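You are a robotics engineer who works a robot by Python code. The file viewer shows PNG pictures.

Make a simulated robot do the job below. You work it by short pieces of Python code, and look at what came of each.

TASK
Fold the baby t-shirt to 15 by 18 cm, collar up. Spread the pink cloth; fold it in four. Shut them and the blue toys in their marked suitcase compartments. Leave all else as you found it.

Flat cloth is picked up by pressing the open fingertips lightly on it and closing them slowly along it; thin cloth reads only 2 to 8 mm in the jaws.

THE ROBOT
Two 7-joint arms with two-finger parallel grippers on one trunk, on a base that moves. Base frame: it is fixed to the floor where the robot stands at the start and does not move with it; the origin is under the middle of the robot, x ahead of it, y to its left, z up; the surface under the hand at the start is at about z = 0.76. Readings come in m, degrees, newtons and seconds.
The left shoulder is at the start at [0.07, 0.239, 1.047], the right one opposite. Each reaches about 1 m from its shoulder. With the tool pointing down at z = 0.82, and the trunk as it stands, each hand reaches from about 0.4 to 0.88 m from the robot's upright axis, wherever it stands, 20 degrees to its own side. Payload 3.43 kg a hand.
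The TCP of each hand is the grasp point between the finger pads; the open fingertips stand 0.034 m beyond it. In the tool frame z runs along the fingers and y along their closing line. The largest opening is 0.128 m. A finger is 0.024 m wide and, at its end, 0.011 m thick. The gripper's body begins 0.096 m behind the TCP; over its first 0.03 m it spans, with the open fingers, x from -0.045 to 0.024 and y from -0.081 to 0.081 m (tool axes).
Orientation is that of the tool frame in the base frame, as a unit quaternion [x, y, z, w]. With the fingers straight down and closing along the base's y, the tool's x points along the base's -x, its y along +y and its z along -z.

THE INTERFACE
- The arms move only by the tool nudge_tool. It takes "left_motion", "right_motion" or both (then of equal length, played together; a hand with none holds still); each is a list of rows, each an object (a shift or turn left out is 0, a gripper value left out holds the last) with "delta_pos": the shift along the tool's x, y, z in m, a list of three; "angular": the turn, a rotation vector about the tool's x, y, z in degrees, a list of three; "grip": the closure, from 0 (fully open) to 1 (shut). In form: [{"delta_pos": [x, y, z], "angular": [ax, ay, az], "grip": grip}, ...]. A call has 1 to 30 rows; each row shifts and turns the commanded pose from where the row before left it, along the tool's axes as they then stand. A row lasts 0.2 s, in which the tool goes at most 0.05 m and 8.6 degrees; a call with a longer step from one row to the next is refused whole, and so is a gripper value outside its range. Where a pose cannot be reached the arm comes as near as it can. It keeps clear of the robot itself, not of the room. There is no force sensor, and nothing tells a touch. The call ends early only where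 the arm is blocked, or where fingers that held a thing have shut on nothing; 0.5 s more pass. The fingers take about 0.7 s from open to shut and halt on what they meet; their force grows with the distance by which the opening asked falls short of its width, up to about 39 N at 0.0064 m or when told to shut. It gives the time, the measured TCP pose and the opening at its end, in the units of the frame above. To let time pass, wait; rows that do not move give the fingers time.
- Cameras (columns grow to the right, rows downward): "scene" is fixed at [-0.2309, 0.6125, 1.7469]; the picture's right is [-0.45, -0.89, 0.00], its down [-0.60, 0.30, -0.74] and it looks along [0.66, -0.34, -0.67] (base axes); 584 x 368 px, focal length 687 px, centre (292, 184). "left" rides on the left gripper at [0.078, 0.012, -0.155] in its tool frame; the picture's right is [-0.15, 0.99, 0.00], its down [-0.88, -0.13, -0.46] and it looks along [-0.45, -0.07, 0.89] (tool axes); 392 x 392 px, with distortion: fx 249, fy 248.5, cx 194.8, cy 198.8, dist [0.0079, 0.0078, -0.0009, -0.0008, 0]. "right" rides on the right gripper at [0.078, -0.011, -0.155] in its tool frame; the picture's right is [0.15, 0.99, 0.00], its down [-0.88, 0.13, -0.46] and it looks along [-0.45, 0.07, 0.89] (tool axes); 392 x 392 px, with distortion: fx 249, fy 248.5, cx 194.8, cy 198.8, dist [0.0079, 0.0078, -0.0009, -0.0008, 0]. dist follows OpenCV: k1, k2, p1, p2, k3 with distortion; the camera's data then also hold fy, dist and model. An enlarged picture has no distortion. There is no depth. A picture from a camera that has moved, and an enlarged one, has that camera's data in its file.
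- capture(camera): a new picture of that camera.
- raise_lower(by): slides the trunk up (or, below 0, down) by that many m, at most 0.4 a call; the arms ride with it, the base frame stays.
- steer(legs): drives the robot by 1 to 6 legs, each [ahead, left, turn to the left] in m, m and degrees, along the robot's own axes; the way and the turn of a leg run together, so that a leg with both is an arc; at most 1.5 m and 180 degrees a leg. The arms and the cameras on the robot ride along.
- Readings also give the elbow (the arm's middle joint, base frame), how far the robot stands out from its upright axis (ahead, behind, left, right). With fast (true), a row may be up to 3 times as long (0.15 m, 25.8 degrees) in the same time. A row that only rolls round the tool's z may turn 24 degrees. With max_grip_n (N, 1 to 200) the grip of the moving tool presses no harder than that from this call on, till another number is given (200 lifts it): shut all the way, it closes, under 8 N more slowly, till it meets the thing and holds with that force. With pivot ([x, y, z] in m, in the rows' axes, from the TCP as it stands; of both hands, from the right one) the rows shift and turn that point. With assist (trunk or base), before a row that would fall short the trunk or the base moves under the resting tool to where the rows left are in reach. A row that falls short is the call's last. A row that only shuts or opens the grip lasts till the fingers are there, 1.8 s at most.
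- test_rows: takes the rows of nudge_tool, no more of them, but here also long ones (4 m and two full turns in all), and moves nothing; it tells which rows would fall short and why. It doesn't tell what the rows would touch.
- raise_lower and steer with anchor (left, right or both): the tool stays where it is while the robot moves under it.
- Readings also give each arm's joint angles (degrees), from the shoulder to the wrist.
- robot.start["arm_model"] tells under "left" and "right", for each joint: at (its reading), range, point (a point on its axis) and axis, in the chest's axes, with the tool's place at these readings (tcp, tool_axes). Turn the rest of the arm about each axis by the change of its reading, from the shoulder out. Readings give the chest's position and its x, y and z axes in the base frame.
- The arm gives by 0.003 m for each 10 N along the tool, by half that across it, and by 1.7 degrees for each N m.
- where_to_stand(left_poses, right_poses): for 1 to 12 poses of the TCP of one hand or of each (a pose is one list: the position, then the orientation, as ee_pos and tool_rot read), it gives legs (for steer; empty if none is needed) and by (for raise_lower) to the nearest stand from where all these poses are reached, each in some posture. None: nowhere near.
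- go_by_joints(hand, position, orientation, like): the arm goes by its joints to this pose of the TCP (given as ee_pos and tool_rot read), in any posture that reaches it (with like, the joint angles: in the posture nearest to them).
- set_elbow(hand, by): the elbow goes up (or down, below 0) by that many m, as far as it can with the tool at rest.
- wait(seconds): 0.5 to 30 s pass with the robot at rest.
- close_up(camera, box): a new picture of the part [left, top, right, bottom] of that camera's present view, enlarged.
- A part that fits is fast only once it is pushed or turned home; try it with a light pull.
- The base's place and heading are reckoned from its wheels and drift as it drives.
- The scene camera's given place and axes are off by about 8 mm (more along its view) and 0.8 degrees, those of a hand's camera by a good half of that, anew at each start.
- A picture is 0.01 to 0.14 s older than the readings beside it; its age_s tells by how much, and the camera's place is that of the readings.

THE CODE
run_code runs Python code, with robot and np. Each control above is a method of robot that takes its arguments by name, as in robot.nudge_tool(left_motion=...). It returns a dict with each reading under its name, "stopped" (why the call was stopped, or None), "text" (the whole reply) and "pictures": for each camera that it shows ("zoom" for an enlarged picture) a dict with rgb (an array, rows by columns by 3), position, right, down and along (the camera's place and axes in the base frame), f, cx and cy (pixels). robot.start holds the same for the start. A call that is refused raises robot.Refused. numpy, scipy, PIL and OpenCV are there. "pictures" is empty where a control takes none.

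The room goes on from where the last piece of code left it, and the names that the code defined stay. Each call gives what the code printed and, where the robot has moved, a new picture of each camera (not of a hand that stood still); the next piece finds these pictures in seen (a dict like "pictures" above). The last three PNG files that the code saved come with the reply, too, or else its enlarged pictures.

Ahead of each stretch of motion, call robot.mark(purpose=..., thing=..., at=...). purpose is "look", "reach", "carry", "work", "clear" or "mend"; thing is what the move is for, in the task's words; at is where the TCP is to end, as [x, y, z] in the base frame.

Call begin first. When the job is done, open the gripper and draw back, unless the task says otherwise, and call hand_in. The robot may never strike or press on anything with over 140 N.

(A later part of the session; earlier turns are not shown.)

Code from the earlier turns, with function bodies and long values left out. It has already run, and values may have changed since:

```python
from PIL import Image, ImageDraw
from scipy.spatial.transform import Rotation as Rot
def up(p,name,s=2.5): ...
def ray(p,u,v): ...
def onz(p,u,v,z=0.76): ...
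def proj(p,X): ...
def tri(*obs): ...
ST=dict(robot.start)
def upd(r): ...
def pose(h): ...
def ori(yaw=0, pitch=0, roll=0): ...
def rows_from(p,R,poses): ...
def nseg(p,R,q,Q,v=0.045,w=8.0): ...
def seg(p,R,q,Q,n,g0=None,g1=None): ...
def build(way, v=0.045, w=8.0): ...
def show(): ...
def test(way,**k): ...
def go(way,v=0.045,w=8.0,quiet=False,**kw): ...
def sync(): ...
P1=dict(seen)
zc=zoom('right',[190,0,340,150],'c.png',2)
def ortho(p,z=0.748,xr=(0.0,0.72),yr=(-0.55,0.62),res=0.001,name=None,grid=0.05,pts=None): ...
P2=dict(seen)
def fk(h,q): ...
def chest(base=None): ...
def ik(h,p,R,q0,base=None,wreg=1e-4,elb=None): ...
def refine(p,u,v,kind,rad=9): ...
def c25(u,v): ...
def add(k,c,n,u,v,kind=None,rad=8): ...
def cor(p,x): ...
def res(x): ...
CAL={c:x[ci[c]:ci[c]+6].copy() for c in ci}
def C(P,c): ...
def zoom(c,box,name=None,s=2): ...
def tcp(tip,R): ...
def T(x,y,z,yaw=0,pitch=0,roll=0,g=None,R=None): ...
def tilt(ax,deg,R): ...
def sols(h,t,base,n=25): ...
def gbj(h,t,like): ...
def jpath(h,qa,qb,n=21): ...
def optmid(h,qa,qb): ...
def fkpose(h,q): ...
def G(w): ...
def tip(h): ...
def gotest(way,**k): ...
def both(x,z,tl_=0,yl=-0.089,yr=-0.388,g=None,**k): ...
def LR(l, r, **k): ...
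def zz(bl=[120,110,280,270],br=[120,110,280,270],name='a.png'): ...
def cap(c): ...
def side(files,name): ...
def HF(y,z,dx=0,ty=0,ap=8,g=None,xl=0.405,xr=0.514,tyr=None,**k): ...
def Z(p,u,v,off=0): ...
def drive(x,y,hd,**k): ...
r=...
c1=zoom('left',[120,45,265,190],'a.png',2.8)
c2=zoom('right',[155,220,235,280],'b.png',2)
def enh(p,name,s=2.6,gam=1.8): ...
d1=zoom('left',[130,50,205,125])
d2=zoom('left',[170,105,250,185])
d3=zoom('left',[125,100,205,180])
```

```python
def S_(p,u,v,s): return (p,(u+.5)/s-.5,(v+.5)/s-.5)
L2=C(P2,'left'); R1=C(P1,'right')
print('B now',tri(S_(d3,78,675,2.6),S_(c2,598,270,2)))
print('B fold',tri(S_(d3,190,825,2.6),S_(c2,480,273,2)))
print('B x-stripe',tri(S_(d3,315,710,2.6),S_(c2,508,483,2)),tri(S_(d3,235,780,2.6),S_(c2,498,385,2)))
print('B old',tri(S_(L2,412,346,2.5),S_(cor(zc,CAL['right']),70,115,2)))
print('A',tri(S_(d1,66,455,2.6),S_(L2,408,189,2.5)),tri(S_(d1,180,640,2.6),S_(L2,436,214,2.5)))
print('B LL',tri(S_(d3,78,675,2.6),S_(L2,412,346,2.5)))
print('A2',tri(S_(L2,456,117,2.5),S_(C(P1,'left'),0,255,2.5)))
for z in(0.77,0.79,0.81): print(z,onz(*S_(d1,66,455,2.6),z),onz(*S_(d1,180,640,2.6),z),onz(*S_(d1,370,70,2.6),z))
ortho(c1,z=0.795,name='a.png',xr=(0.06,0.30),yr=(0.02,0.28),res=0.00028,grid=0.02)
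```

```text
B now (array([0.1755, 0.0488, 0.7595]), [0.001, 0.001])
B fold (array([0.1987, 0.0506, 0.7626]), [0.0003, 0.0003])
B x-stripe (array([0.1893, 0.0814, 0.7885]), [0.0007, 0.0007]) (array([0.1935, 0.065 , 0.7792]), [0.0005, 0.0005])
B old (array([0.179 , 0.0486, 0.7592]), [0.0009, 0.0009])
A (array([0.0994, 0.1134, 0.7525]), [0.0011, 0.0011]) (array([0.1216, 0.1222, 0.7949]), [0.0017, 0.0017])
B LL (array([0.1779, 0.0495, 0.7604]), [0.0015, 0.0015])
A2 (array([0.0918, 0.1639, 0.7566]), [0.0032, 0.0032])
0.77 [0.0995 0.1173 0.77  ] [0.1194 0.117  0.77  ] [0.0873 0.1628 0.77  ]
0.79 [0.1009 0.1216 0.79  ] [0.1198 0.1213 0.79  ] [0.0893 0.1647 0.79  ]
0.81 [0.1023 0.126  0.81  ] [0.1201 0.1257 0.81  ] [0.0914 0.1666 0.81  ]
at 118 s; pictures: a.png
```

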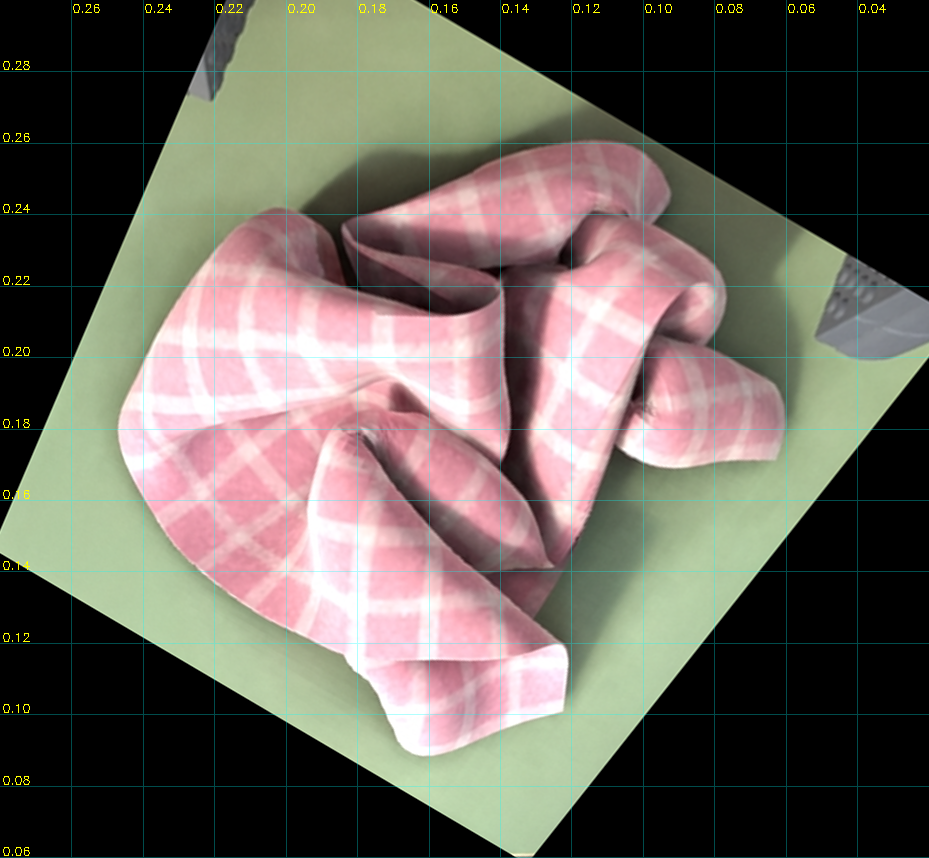

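```python
RB=tilt('x',8,ori(90))
robot.mark(purpose='reach',thing='pink cloth',at=[0.187,0.053,0.796])
r=gotest([dict(left=T(0.14,0.21,0.95,-95,g=G(0.06)),right=T(0.20,-0.02,0.90,R=tilt('x',5,ori(90)),g=G(0.06))),
          dict(left=T(0.11,0.215,0.91,-168,g=G(0.034)),right=T(0.187,0.054,0.81,R=RB,g=G(0.046))),
          dict(right=T(0.187,0.058,0.775,R=RB),v=0.015),dict(right=T(0.187,0.058,0.7625,R=RB),v=0.006)])
if r: _=zz([60,60,300,300],[120,110,280,270])
```

```text
left [0.1094 0.2155 0.9438] err [-0.6  0.5 -0.2] rot err 0.2 w 0.034 J [93.7, 57.1, -87.2, 140.5, 95.7, -92.4, -84.7] elb [0.035, 0.544, 1.166]
right [0.1866 0.0539 0.7966] err [-0.4     0.6319  0.4309] rot err 0.2 w 0.0455 J [88.1, 7.8, -106.1, 106.2, 81.7, -67.0, 10.1] elb [0.204, -0.305, 1.124]
t 124.0 base [-0.2944, -0.0393, 0.2] chest [-0.2896, -0.0363, 1.1471]
at 124 s; pictures: scene, right, left, a.png
```

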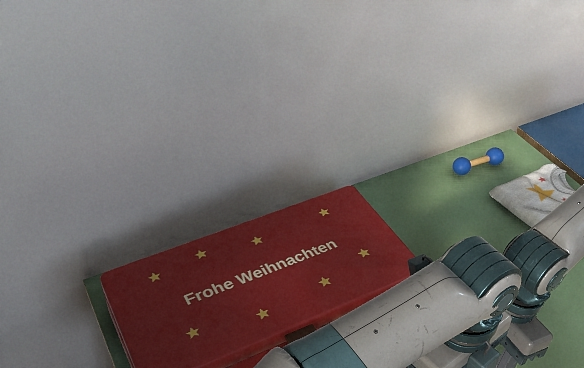

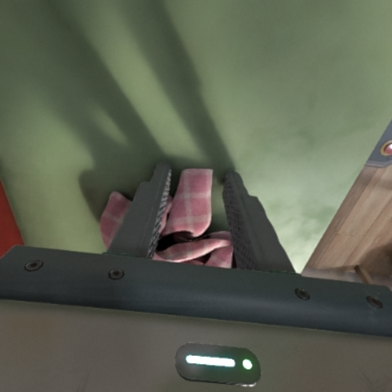

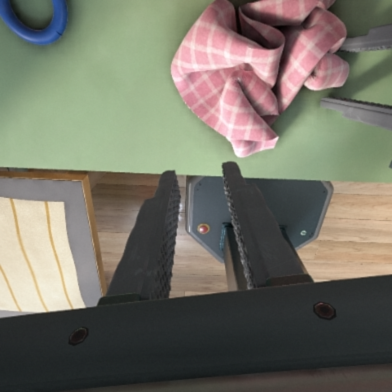

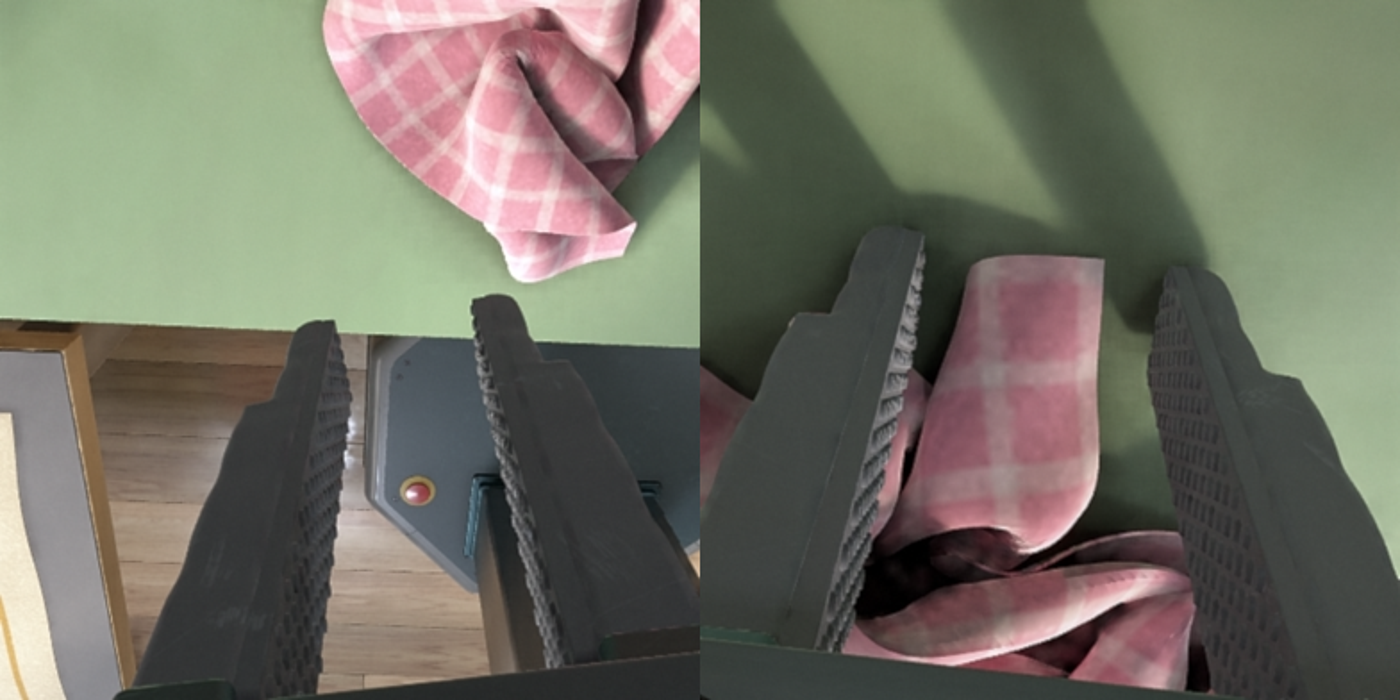

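```python
za,zb=_
print('A',tri(S_(d1,66,455,2.6),Z(za,625,255)),tri(S_(d1,180,640,2.6),Z(za,637,224)),tri(S_(d1,370,68,2.6),Z(za,528,282)))
print('ret edge',tri(S_(d1,490,375,2.6),Z(za,545,234)))
robot.mark(purpose='work',thing='pink cloth',at=[0.187,0.053,0.796])
r=go([dict(right=T(0.187,0.0585,0.762,R=RB,g=G(0.008)),n=4),dict(right=(None,None,1))])
_=zz([180,40,330,190],[120,110,280,270])
```

```text
A (array([0.1003, 0.1171, 0.7735]), [0.0011, 0.0011]) (array([0.1202, 0.123 , 0.7994]), [0.0005, 0.0005]) (array([0.0904, 0.1624, 0.7896]), [0.0026, 0.0026])
ret edge (array([0.1168, 0.1614, 0.8104]), [0.0011, 0.0011])
left [0.1094 0.2155 0.9438] err [-0.6  0.5 -0.2] rot err 0.2 w 0.034 J [93.7, 57.1, -87.2, 140.5, 95.7, -92.4, -84.7] elb [0.035, 0.544, 1.166]
right [0.1871 0.0543 0.7967] err [0.1    0.5319 1.0309] rot err 0.0 w 0.0022 J [88.1, 7.9, -106.0, 106.1, 81.8, -67.0, 9.9] elb [0.204, -0.305, 1.124]
t 130.7 base [-0.2944, -0.0393, 0.2] chest [-0.2897, -0.0364, 1.1471]
at 131 s; pictures: scene, right, a.png
```

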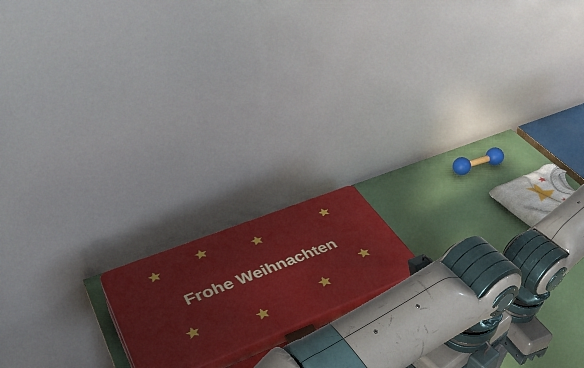

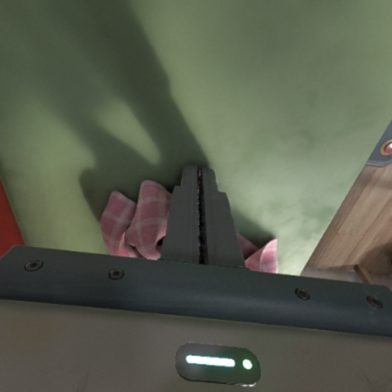

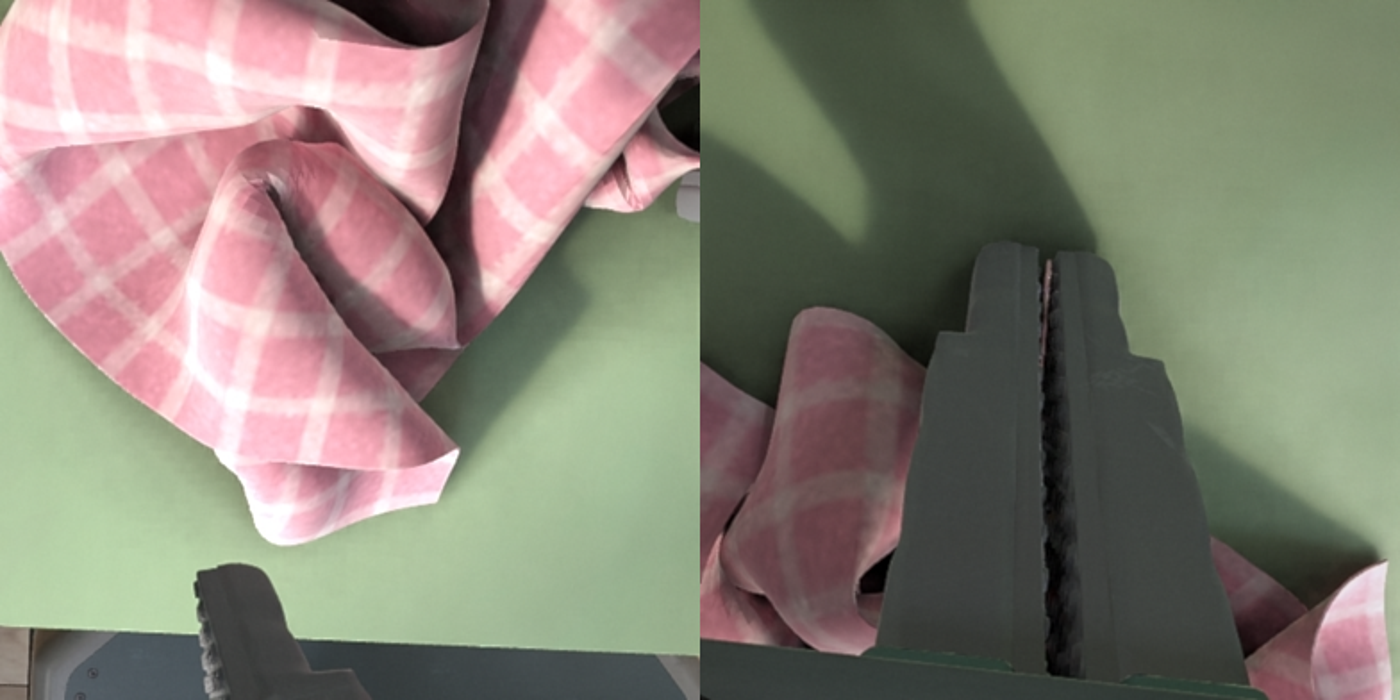

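```python
robot.mark(purpose='reach',thing='pink cloth',at=[0.100,0.139,0.794])
r=gotest([dict(right=T(0.187,0.045,0.782,R=tilt('x',32,ori(90))),left=T(0.103,0.185,0.87,-168,g=G(0.03)),n=5),
          dict(left=T(0.100,0.139,0.825,-168),v=0.02)])
if r: _=zz([130,100,290,260],[120,110,280,270])
```

```text
left [0.0999 0.1397 0.8591] err [-0.1  0.7  0.1] rot err 0.3 w 0.0311 J [83.6, 44.2, -92.7, 140.7, 81.4, -89.2, -71.4] elb [0.104, 0.477, 1.108]
right [0.1872 0.0263 0.8114] err [ 0.2    -0.6827  0.5664] rot err 0.3 w 0.0022 J [81.5, 25.1, -101.6, 116.6, 73.4, -48.3, 4.9] elb [0.172, -0.43, 1.08]
t 133.0 base [-0.2944, -0.0393, 0.2] chest [-0.2894, -0.0376, 1.146]
at 133 s; pictures: scene, right, left, a.png
```

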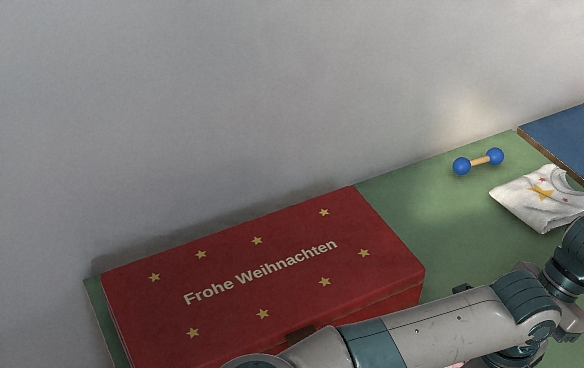

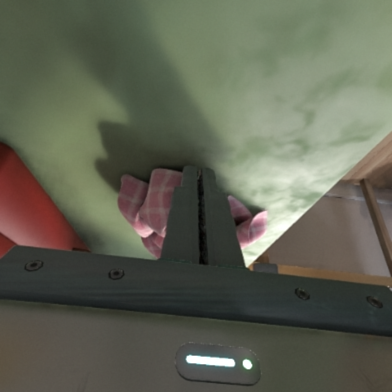

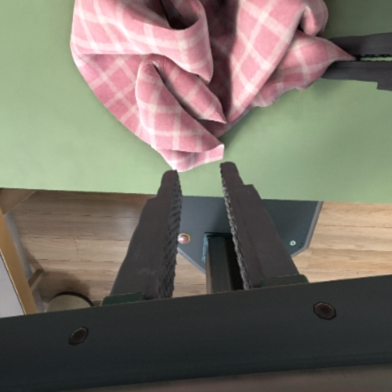

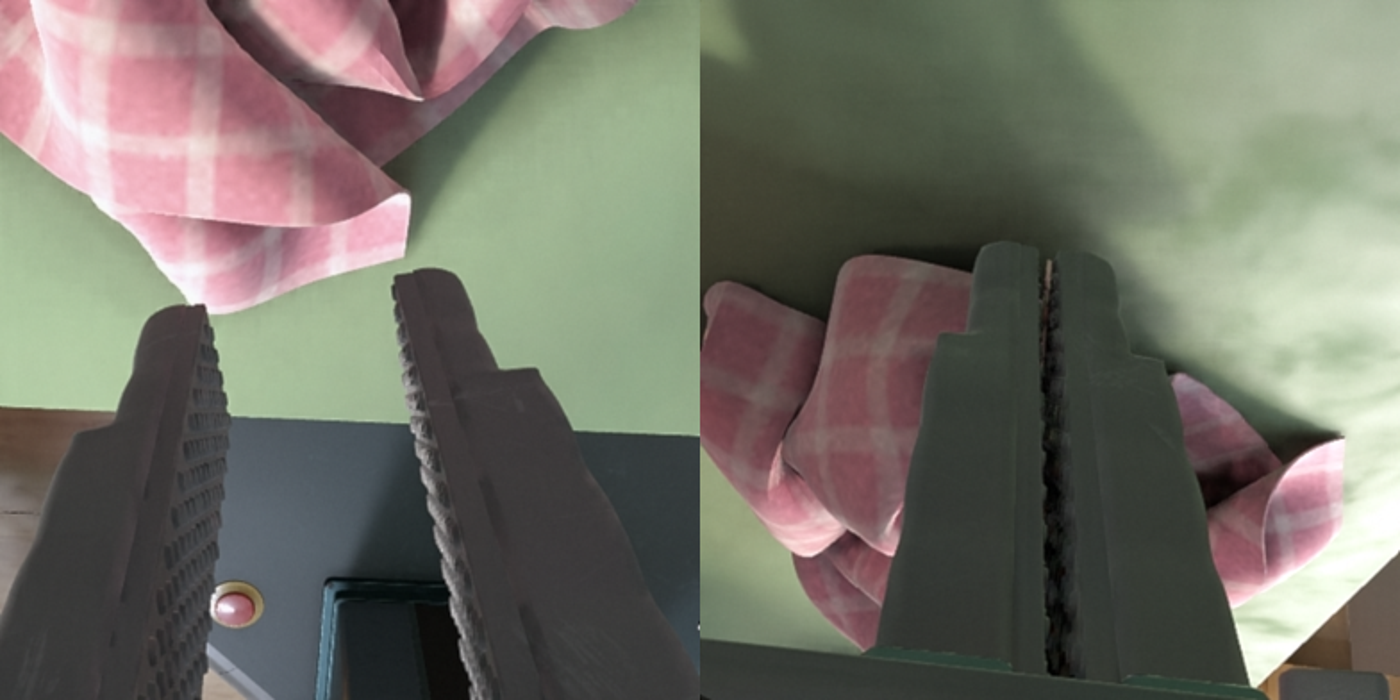

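```python
za,zb=_
print('A',tri(Z(za,404,256),Z(zb,1344,437,700)),tri(Z(za,404,256),S_(d1,66,455,2.6)))
r=gotest([dict(left=T(0.101,0.138,0.772,-168),v=0.014),dict(left=T(0.101,0.138,0.7592,-168),v=0.005)])
print(tip('left'))
_=zz([120,100,280,260],[200,130,320,250])
```

```text
A (array([0.0976, 0.1146, 0.7615]), [0.0004, 0.0004]) (array([0.099 , 0.1158, 0.7663]), [0.0007, 0.0007])
left [0.0997 0.1383 0.7965] err [-1.3  0.3  3.3] rot err 0.2 w 0.0292 J [77.4, 43.7, -98.1, 138.1, 71.1, -85.9, -72.4] elb [0.099, 0.474, 1.069]
right [0.1867 0.0264 0.8118] err [-0.3    -0.5827  0.9664] rot err 0.2 w 0.0022 J [81.5, 25.1, -101.6, 116.6, 73.4, -48.3, 4.8] elb [0.172, -0.43, 1.08]
t 134.6 base [-0.2944, -0.0393, 0.2] chest [-0.2902, -0.0375, 1.1461]
[0.0998 0.1383 0.7625]
at 135 s; pictures: scene, left, a.png
```

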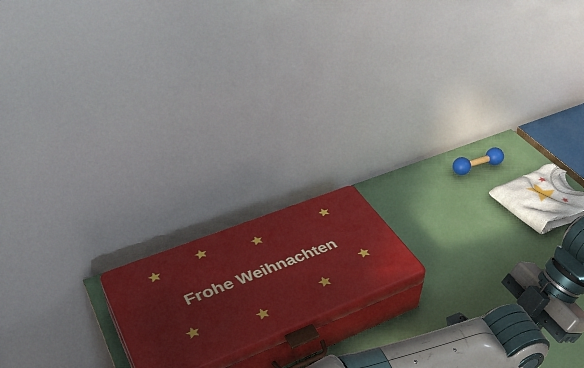

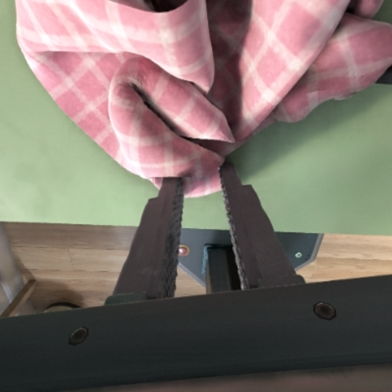

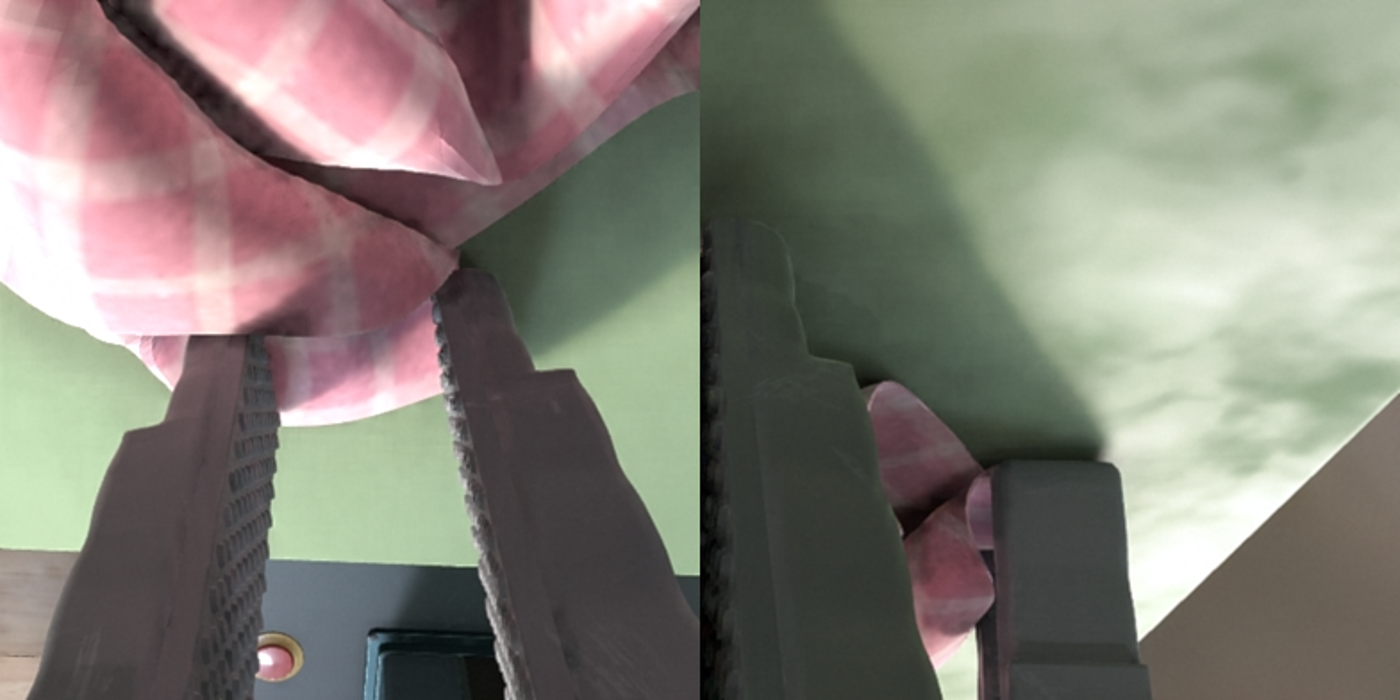

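```python
robot.mark(purpose='work',thing='pink cloth',at=[0.099,0.139,0.794])
r=go([dict(left=T(0.098,0.138,0.7598,-168,g=G(0.005)),n=6),dict(left=(None,None,1))])
_=zz([120,100,280,260],[200,130,320,250])
```

```text
left [0.098  0.1386 0.7961] err [0.  0.6 2.3] rot err 0.4 w 0.0074 J [77.3, 43.6, -98.2, 138.6, 70.6, -86.3, -71.6] elb [0.099, 0.473, 1.068]
right [0.1869 0.0264 0.8116] err [-0.1    -0.5827  0.7664] rot err 0.2 w 0.0022 J [81.5, 25.0, -101.6, 116.6, 73.4, -48.3, 4.8] elb [0.172, -0.43, 1.08]
t 141.7 base [-0.2944, -0.0393, 0.2] chest [-0.2899, -0.0375, 1.1459]
at 142 s; pictures: scene, left, a.png
```

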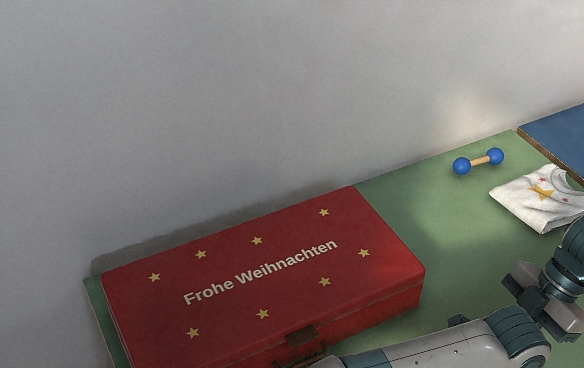

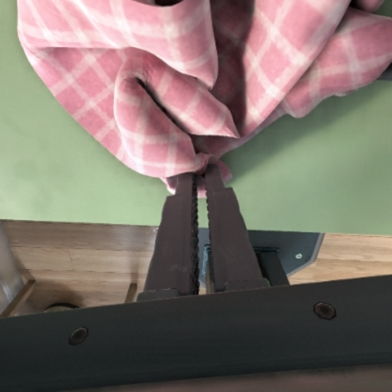

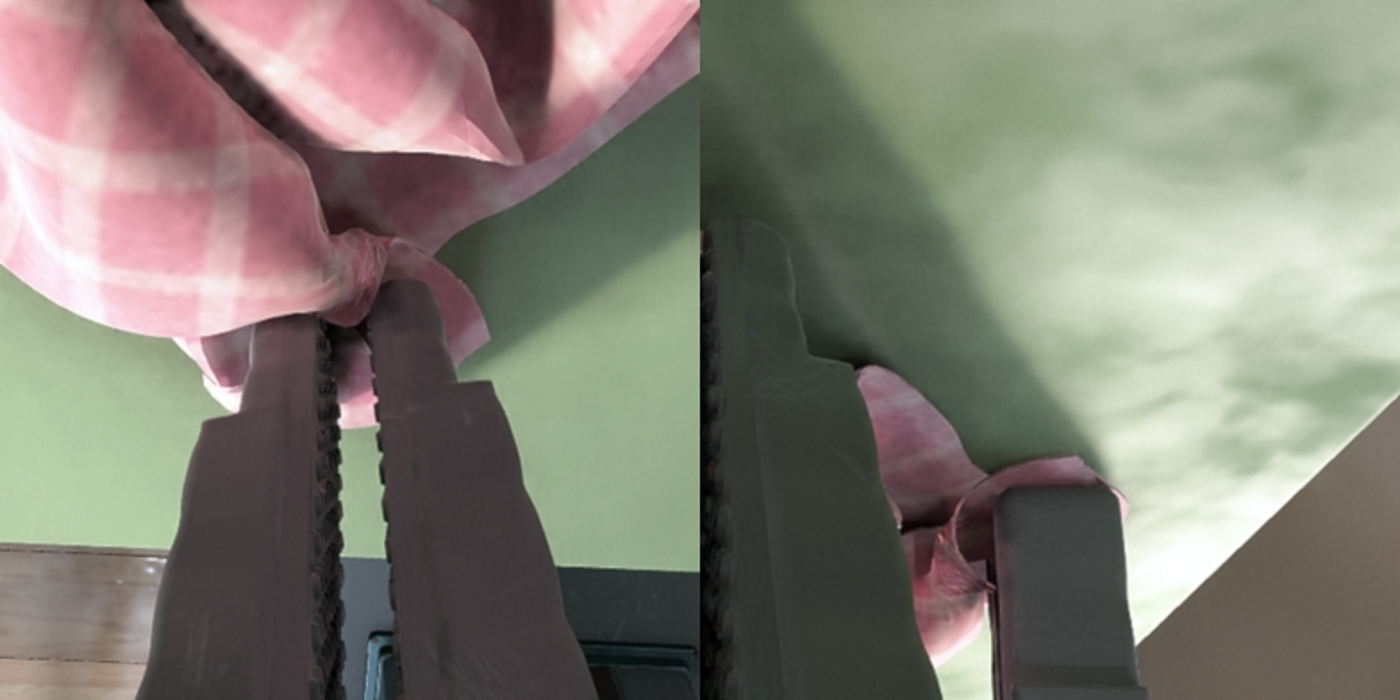

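```python
robot.mark(purpose='work',thing='pink cloth',at=[0.13,0.17,0.95])
r=gotest([dict(left=T(0.10,0.142,0.785,-165),right=T(0.183,0.035,0.80,R=tilt('x',30,ori(90))),v=0.012),
          dict(left=T(0.125,0.17,0.90,-120),right=T(0.16,0.0,0.90,R=tilt('x',20,ori(90))),v=0.022)])
if r: _=zz([80,20,320,260],[80,40,320,280])
```

```text
left [0.1247 0.1704 0.9342] err [-0.3  0.4  0.2] rot err 0.3 w 0.0019 J [90.5, 49.3, -85.6, 137.9, 93.6, -92.9, -31.6] elb [0.079, 0.505, 1.153]
right [ 0.1599 -0.012   0.9322] err [-0.1    -0.3713  0.2505] rot err 0.3 w 0.0022 J [97.4, 25.1, -97.2, 124.6, 89.5, -63.0, 10.3] elb [0.175, -0.4291, 1.196]
t 144.1 base [-0.2945, -0.0393, 0.2] chest [-0.2895, -0.0373, 1.1474]
at 144 s; pictures: scene, right, left, a.png
```

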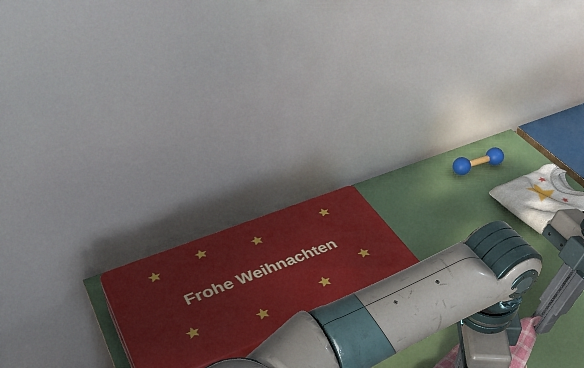

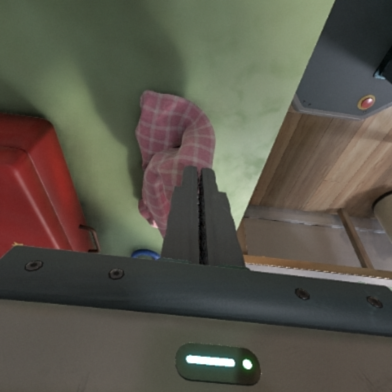

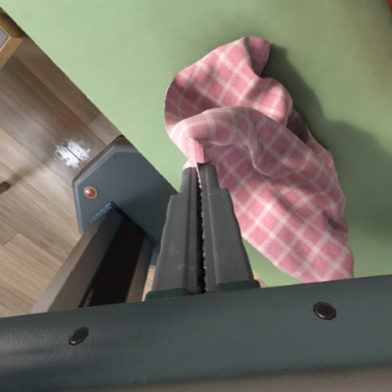

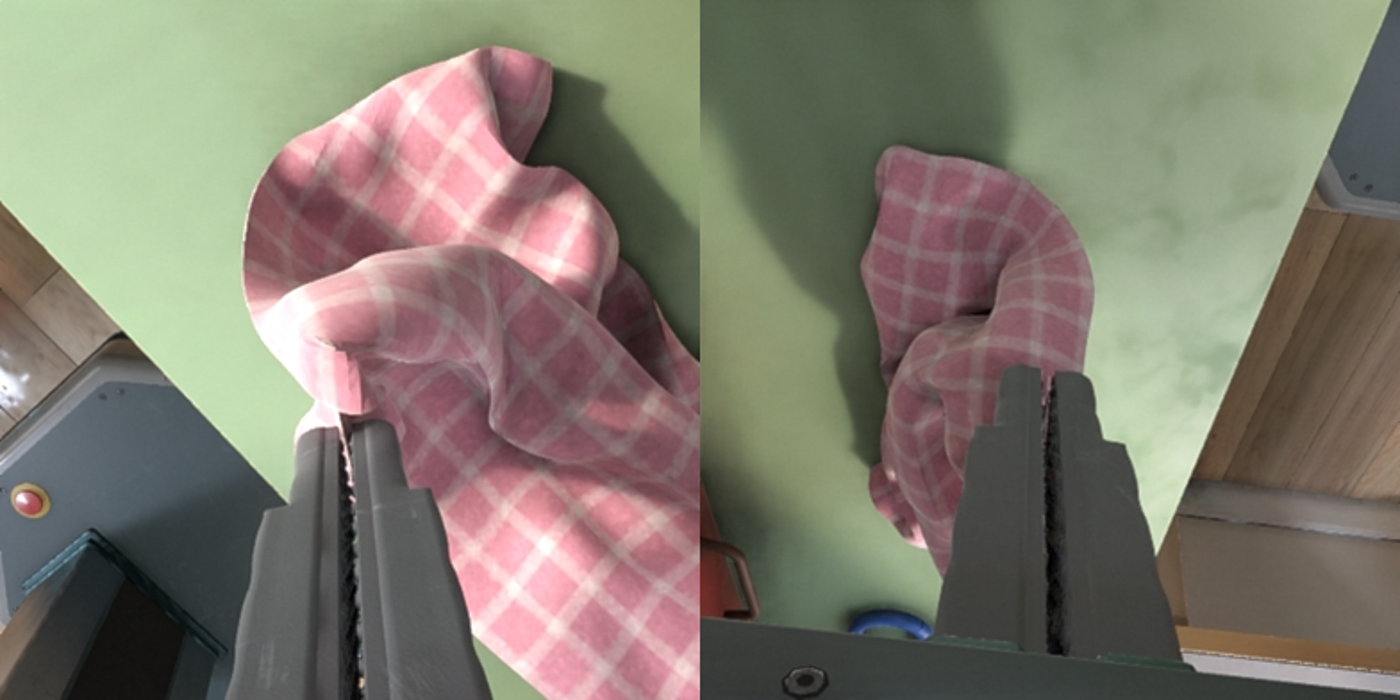

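```python
robot.mark(purpose='work',thing='pink cloth',at=[0.11,0.02,1.17])
r=gotest([dict(left=T(0.13,0.14,1.04,-95),right=T(0.14,-0.07,1.04,R=tilt('x',10,ori(90))),v=0.03),
          dict(left=T(0.12,0.02,1.14,R=tilt('x',-8,ori(-90))),right=T(0.12,-0.22,1.14,R=tilt('x',8,ori(90))),v=0.03)])
if r: _=zz([80,20,320,260],[80,20,320,260])
```

```text
left [0.119  0.0236 1.1739] err [-1.     -1.1319  0.2309] rot err 0.3 w 0.0019 J [115.3, 29.3, -74.3, 119.0, 122.5, -94.2, 6.1] elb [0.124, 0.383, 1.321]
right [ 0.1193 -0.2253  1.1744] err [-0.7    -0.5681  0.7309] rot err 0.2 w 0.0022 J [122.7, 47.8, -83.3, 123.2, 127.1, -94.7, -8.9] elb [0.036, -0.573, 1.318]
t 148.4 base [-0.2945, -0.0393, 0.2] chest [-0.2901, -0.0387, 1.1465]
at 149 s; pictures: scene, right, left, a.png
```

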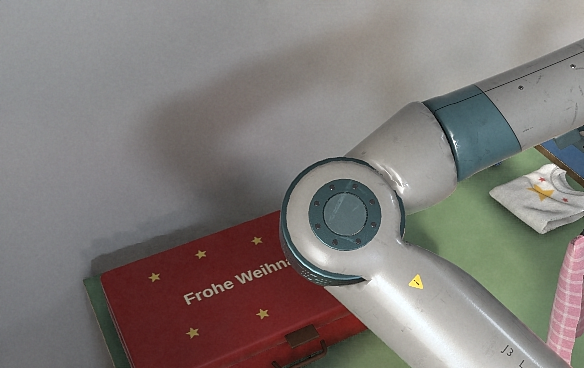

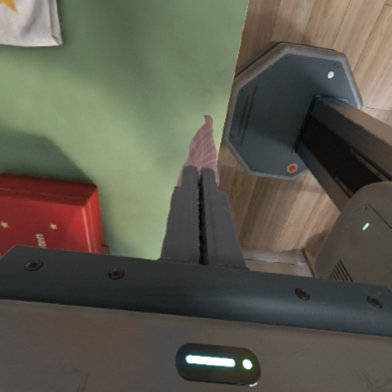

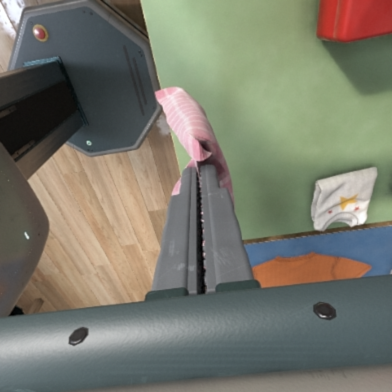

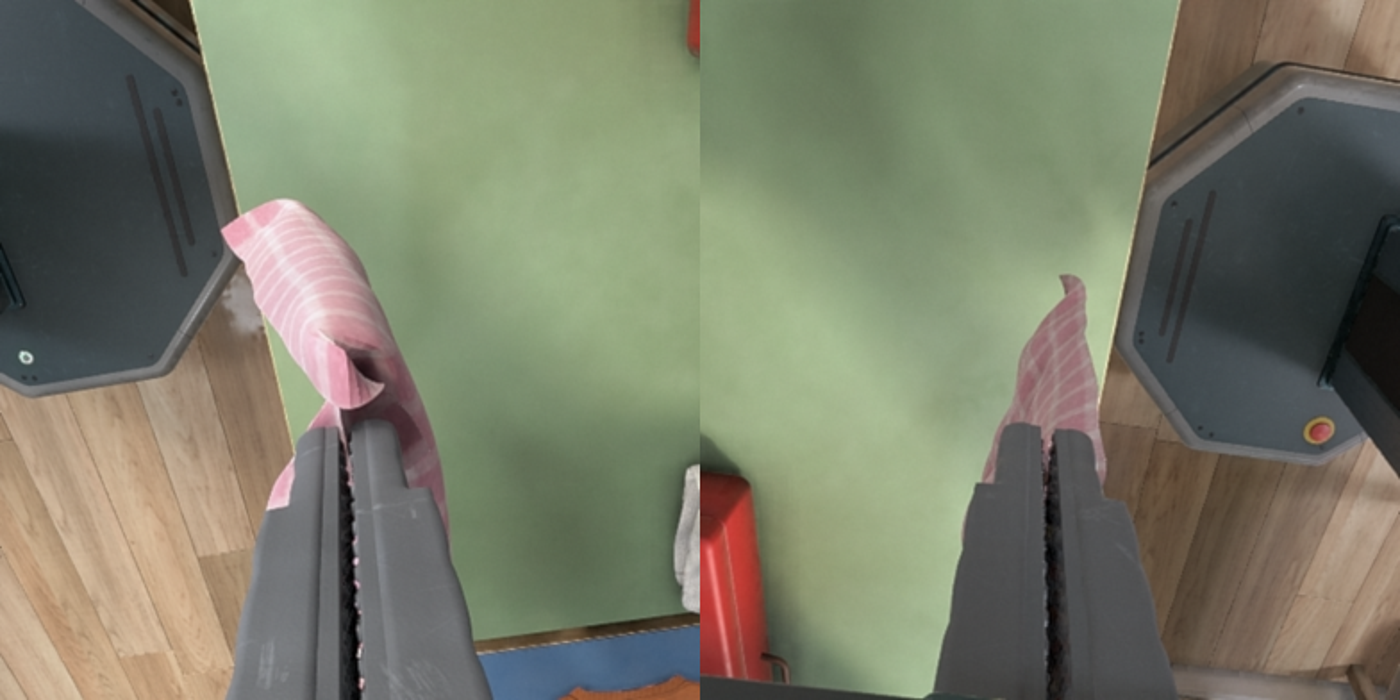

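```python
c=zoom('scene',[500,215,584,368],'b.png',2.2)
_=zz([140,75,250,205],[160,100,250,200])
sc=cap('scene'); print(proj(sc,[tip('left'),tip('right'),[0.12,0.02,0.82],[0.12,-0.22,0.82]]))
```

```text
[[596.8688 237.9696]
 [730.7295 177.8525]
 [532.9766 383.9675]
 [646.1566 324.9531]]
at 150 s; pictures: b.png, a.png
```

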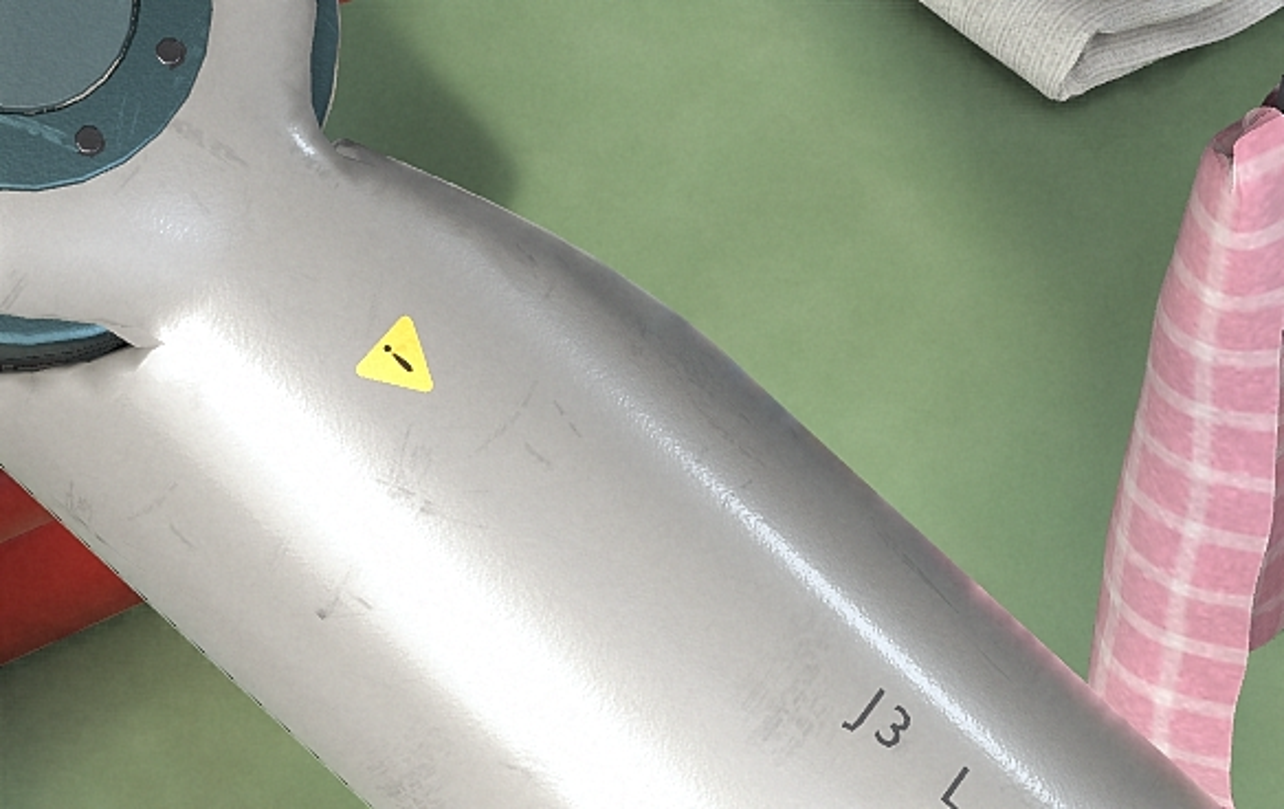

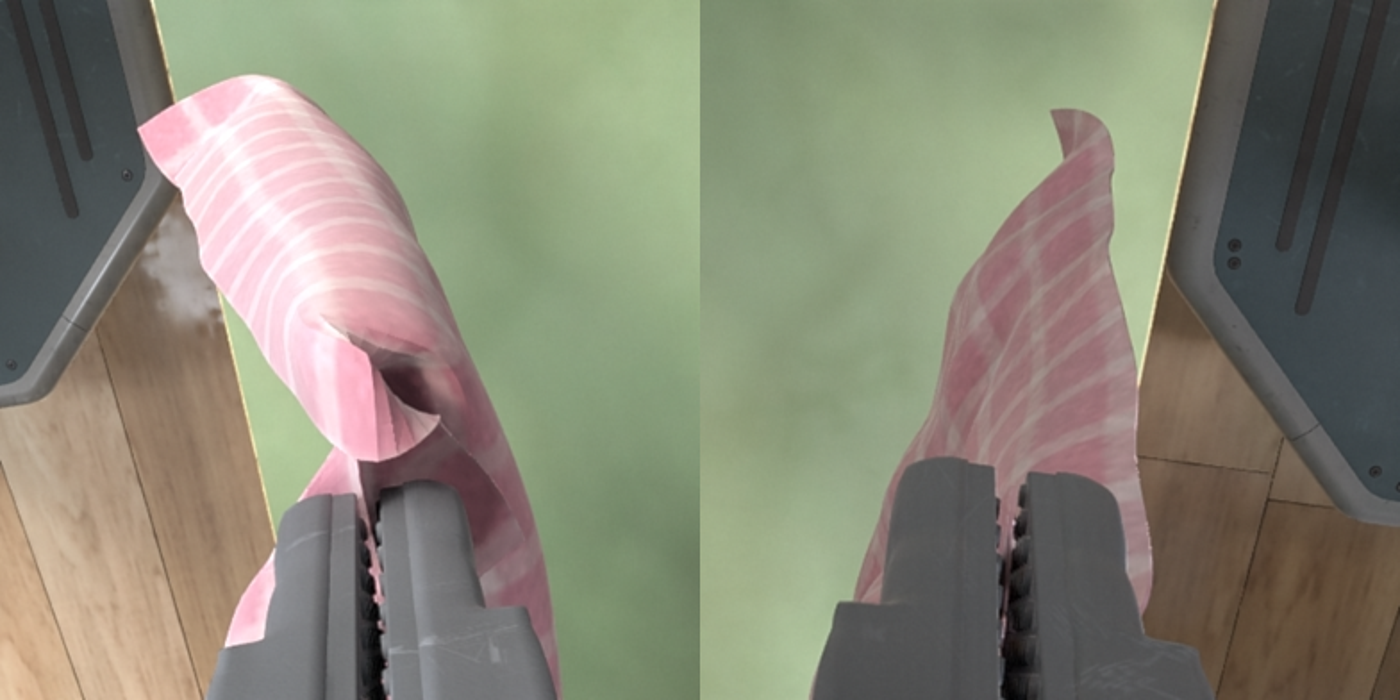

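```python
r=gotest([dict(left=T(0.11,0.01,1.13,R=tilt('x',-32,ori(-125))),right=T(0.11,-0.245,1.13,R=tilt('x',12,ori(105))),v=0.02)])
if r:
    _=zz([90,40,310,260],[100,60,300,260]); c=zoom('scene',[500,215,584,368],'b.png',2)
```

```text
left [0.109  0.0277 1.1588] err [-1.     -0.3173 -0.0336] rot err 0.2 w 0.0019 J [99.8, 41.0, -60.5, 129.3, 116.9, -79.9, -29.3] elb [0.11, 0.461, 1.221]
right [ 0.1095 -0.2521  1.1641] err [-0.5   -0.031  0.843] rot err 0.1 w 0.0022 J [118.4, 54.3, -78.6, 126.1, 127.0, -94.7, -26.0] elb [0.016, -0.606, 1.284]
t 151.7 base [-0.2945, -0.0393, 0.2] chest [-0.2902, -0.0385, 1.1468]
at 153 s; pictures: scene, right, left, a.png, b.png
```

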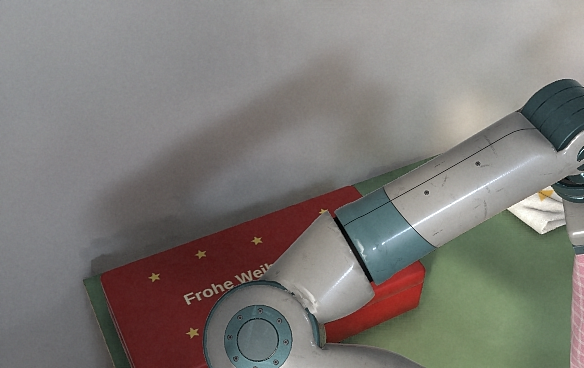

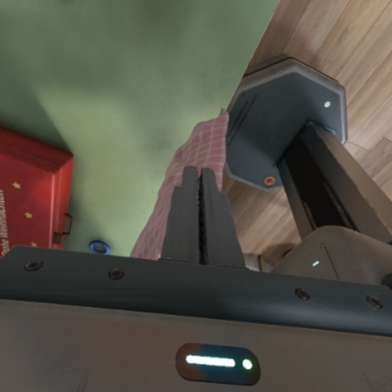

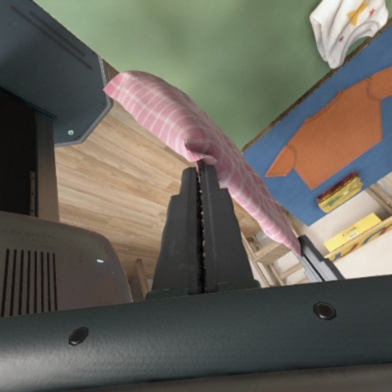

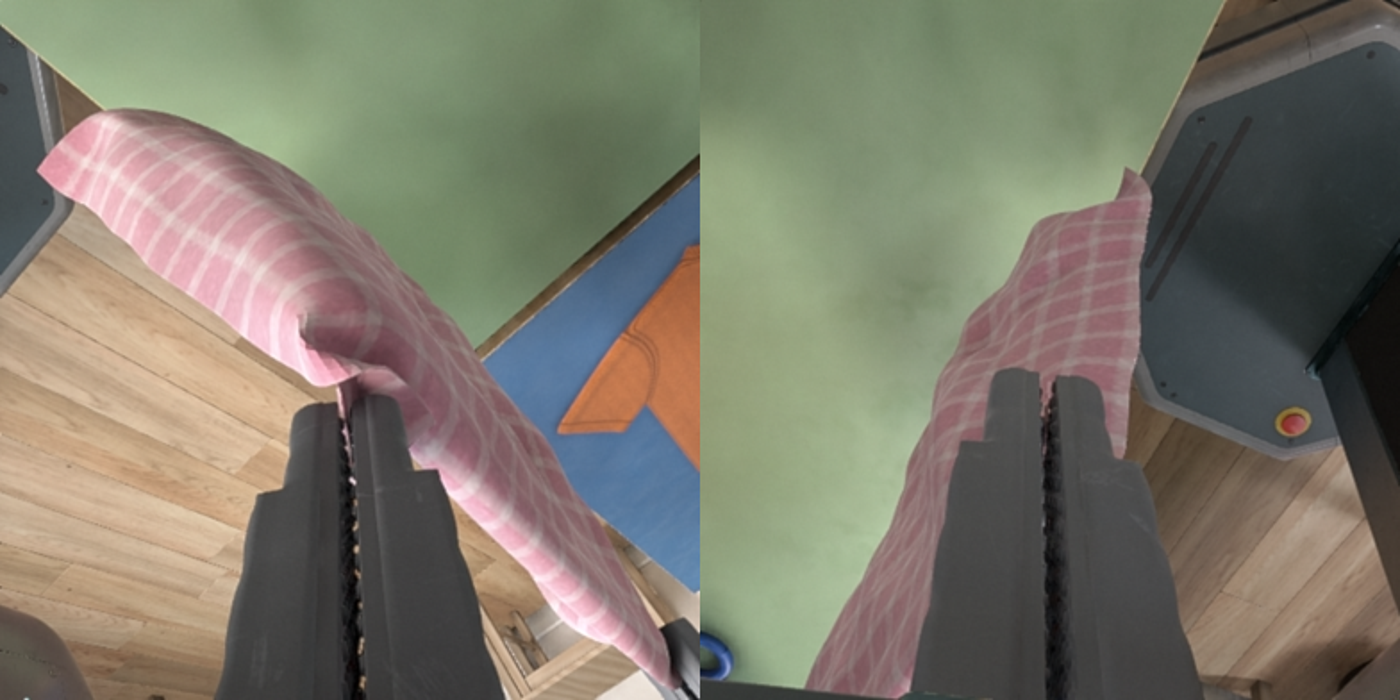

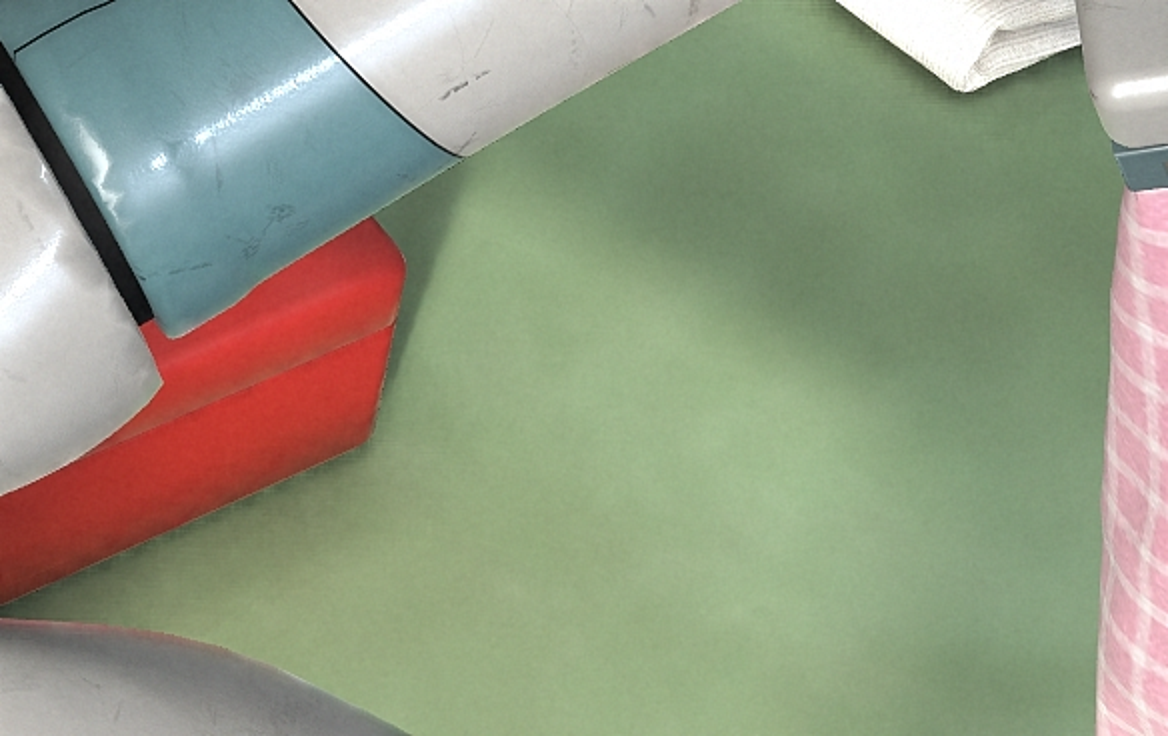

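```python
c=zoom('left',[262,130,392,280],'b.png',2)
r=gotest([dict(left=T(0.10,0.012,1.12,R=tilt('x',-38,ori(-125))),right=T(0.10,-0.265,1.12,R=tilt('x',15,ori(105))),v=0.006)])
if r: _=zz([90,40,320,270],[100,60,310,270])
```

```text
left [0.099  0.0308 1.1473] err [-1.     -2.1325  0.5076] rot err 0.4 w 0.0019 J [95.1, 45.1, -58.1, 133.7, 115.2, -73.8, -30.1] elb [0.095, 0.485, 1.193]
right [ 0.0997 -0.2715  1.1533] err [-0.3     2.2998  0.4585] rot err 0.2 w 0.0022 J [116.4, 59.7, -77.5, 128.3, 127.4, -93.2, -28.5] elb [-0.009, -0.631, 1.262]
t 155.1 base [-0.2944, -0.0393, 0.2] chest [-0.2903, -0.0384, 1.1468]
at 155 s; pictures: scene, right, left, b.png, a.png
```

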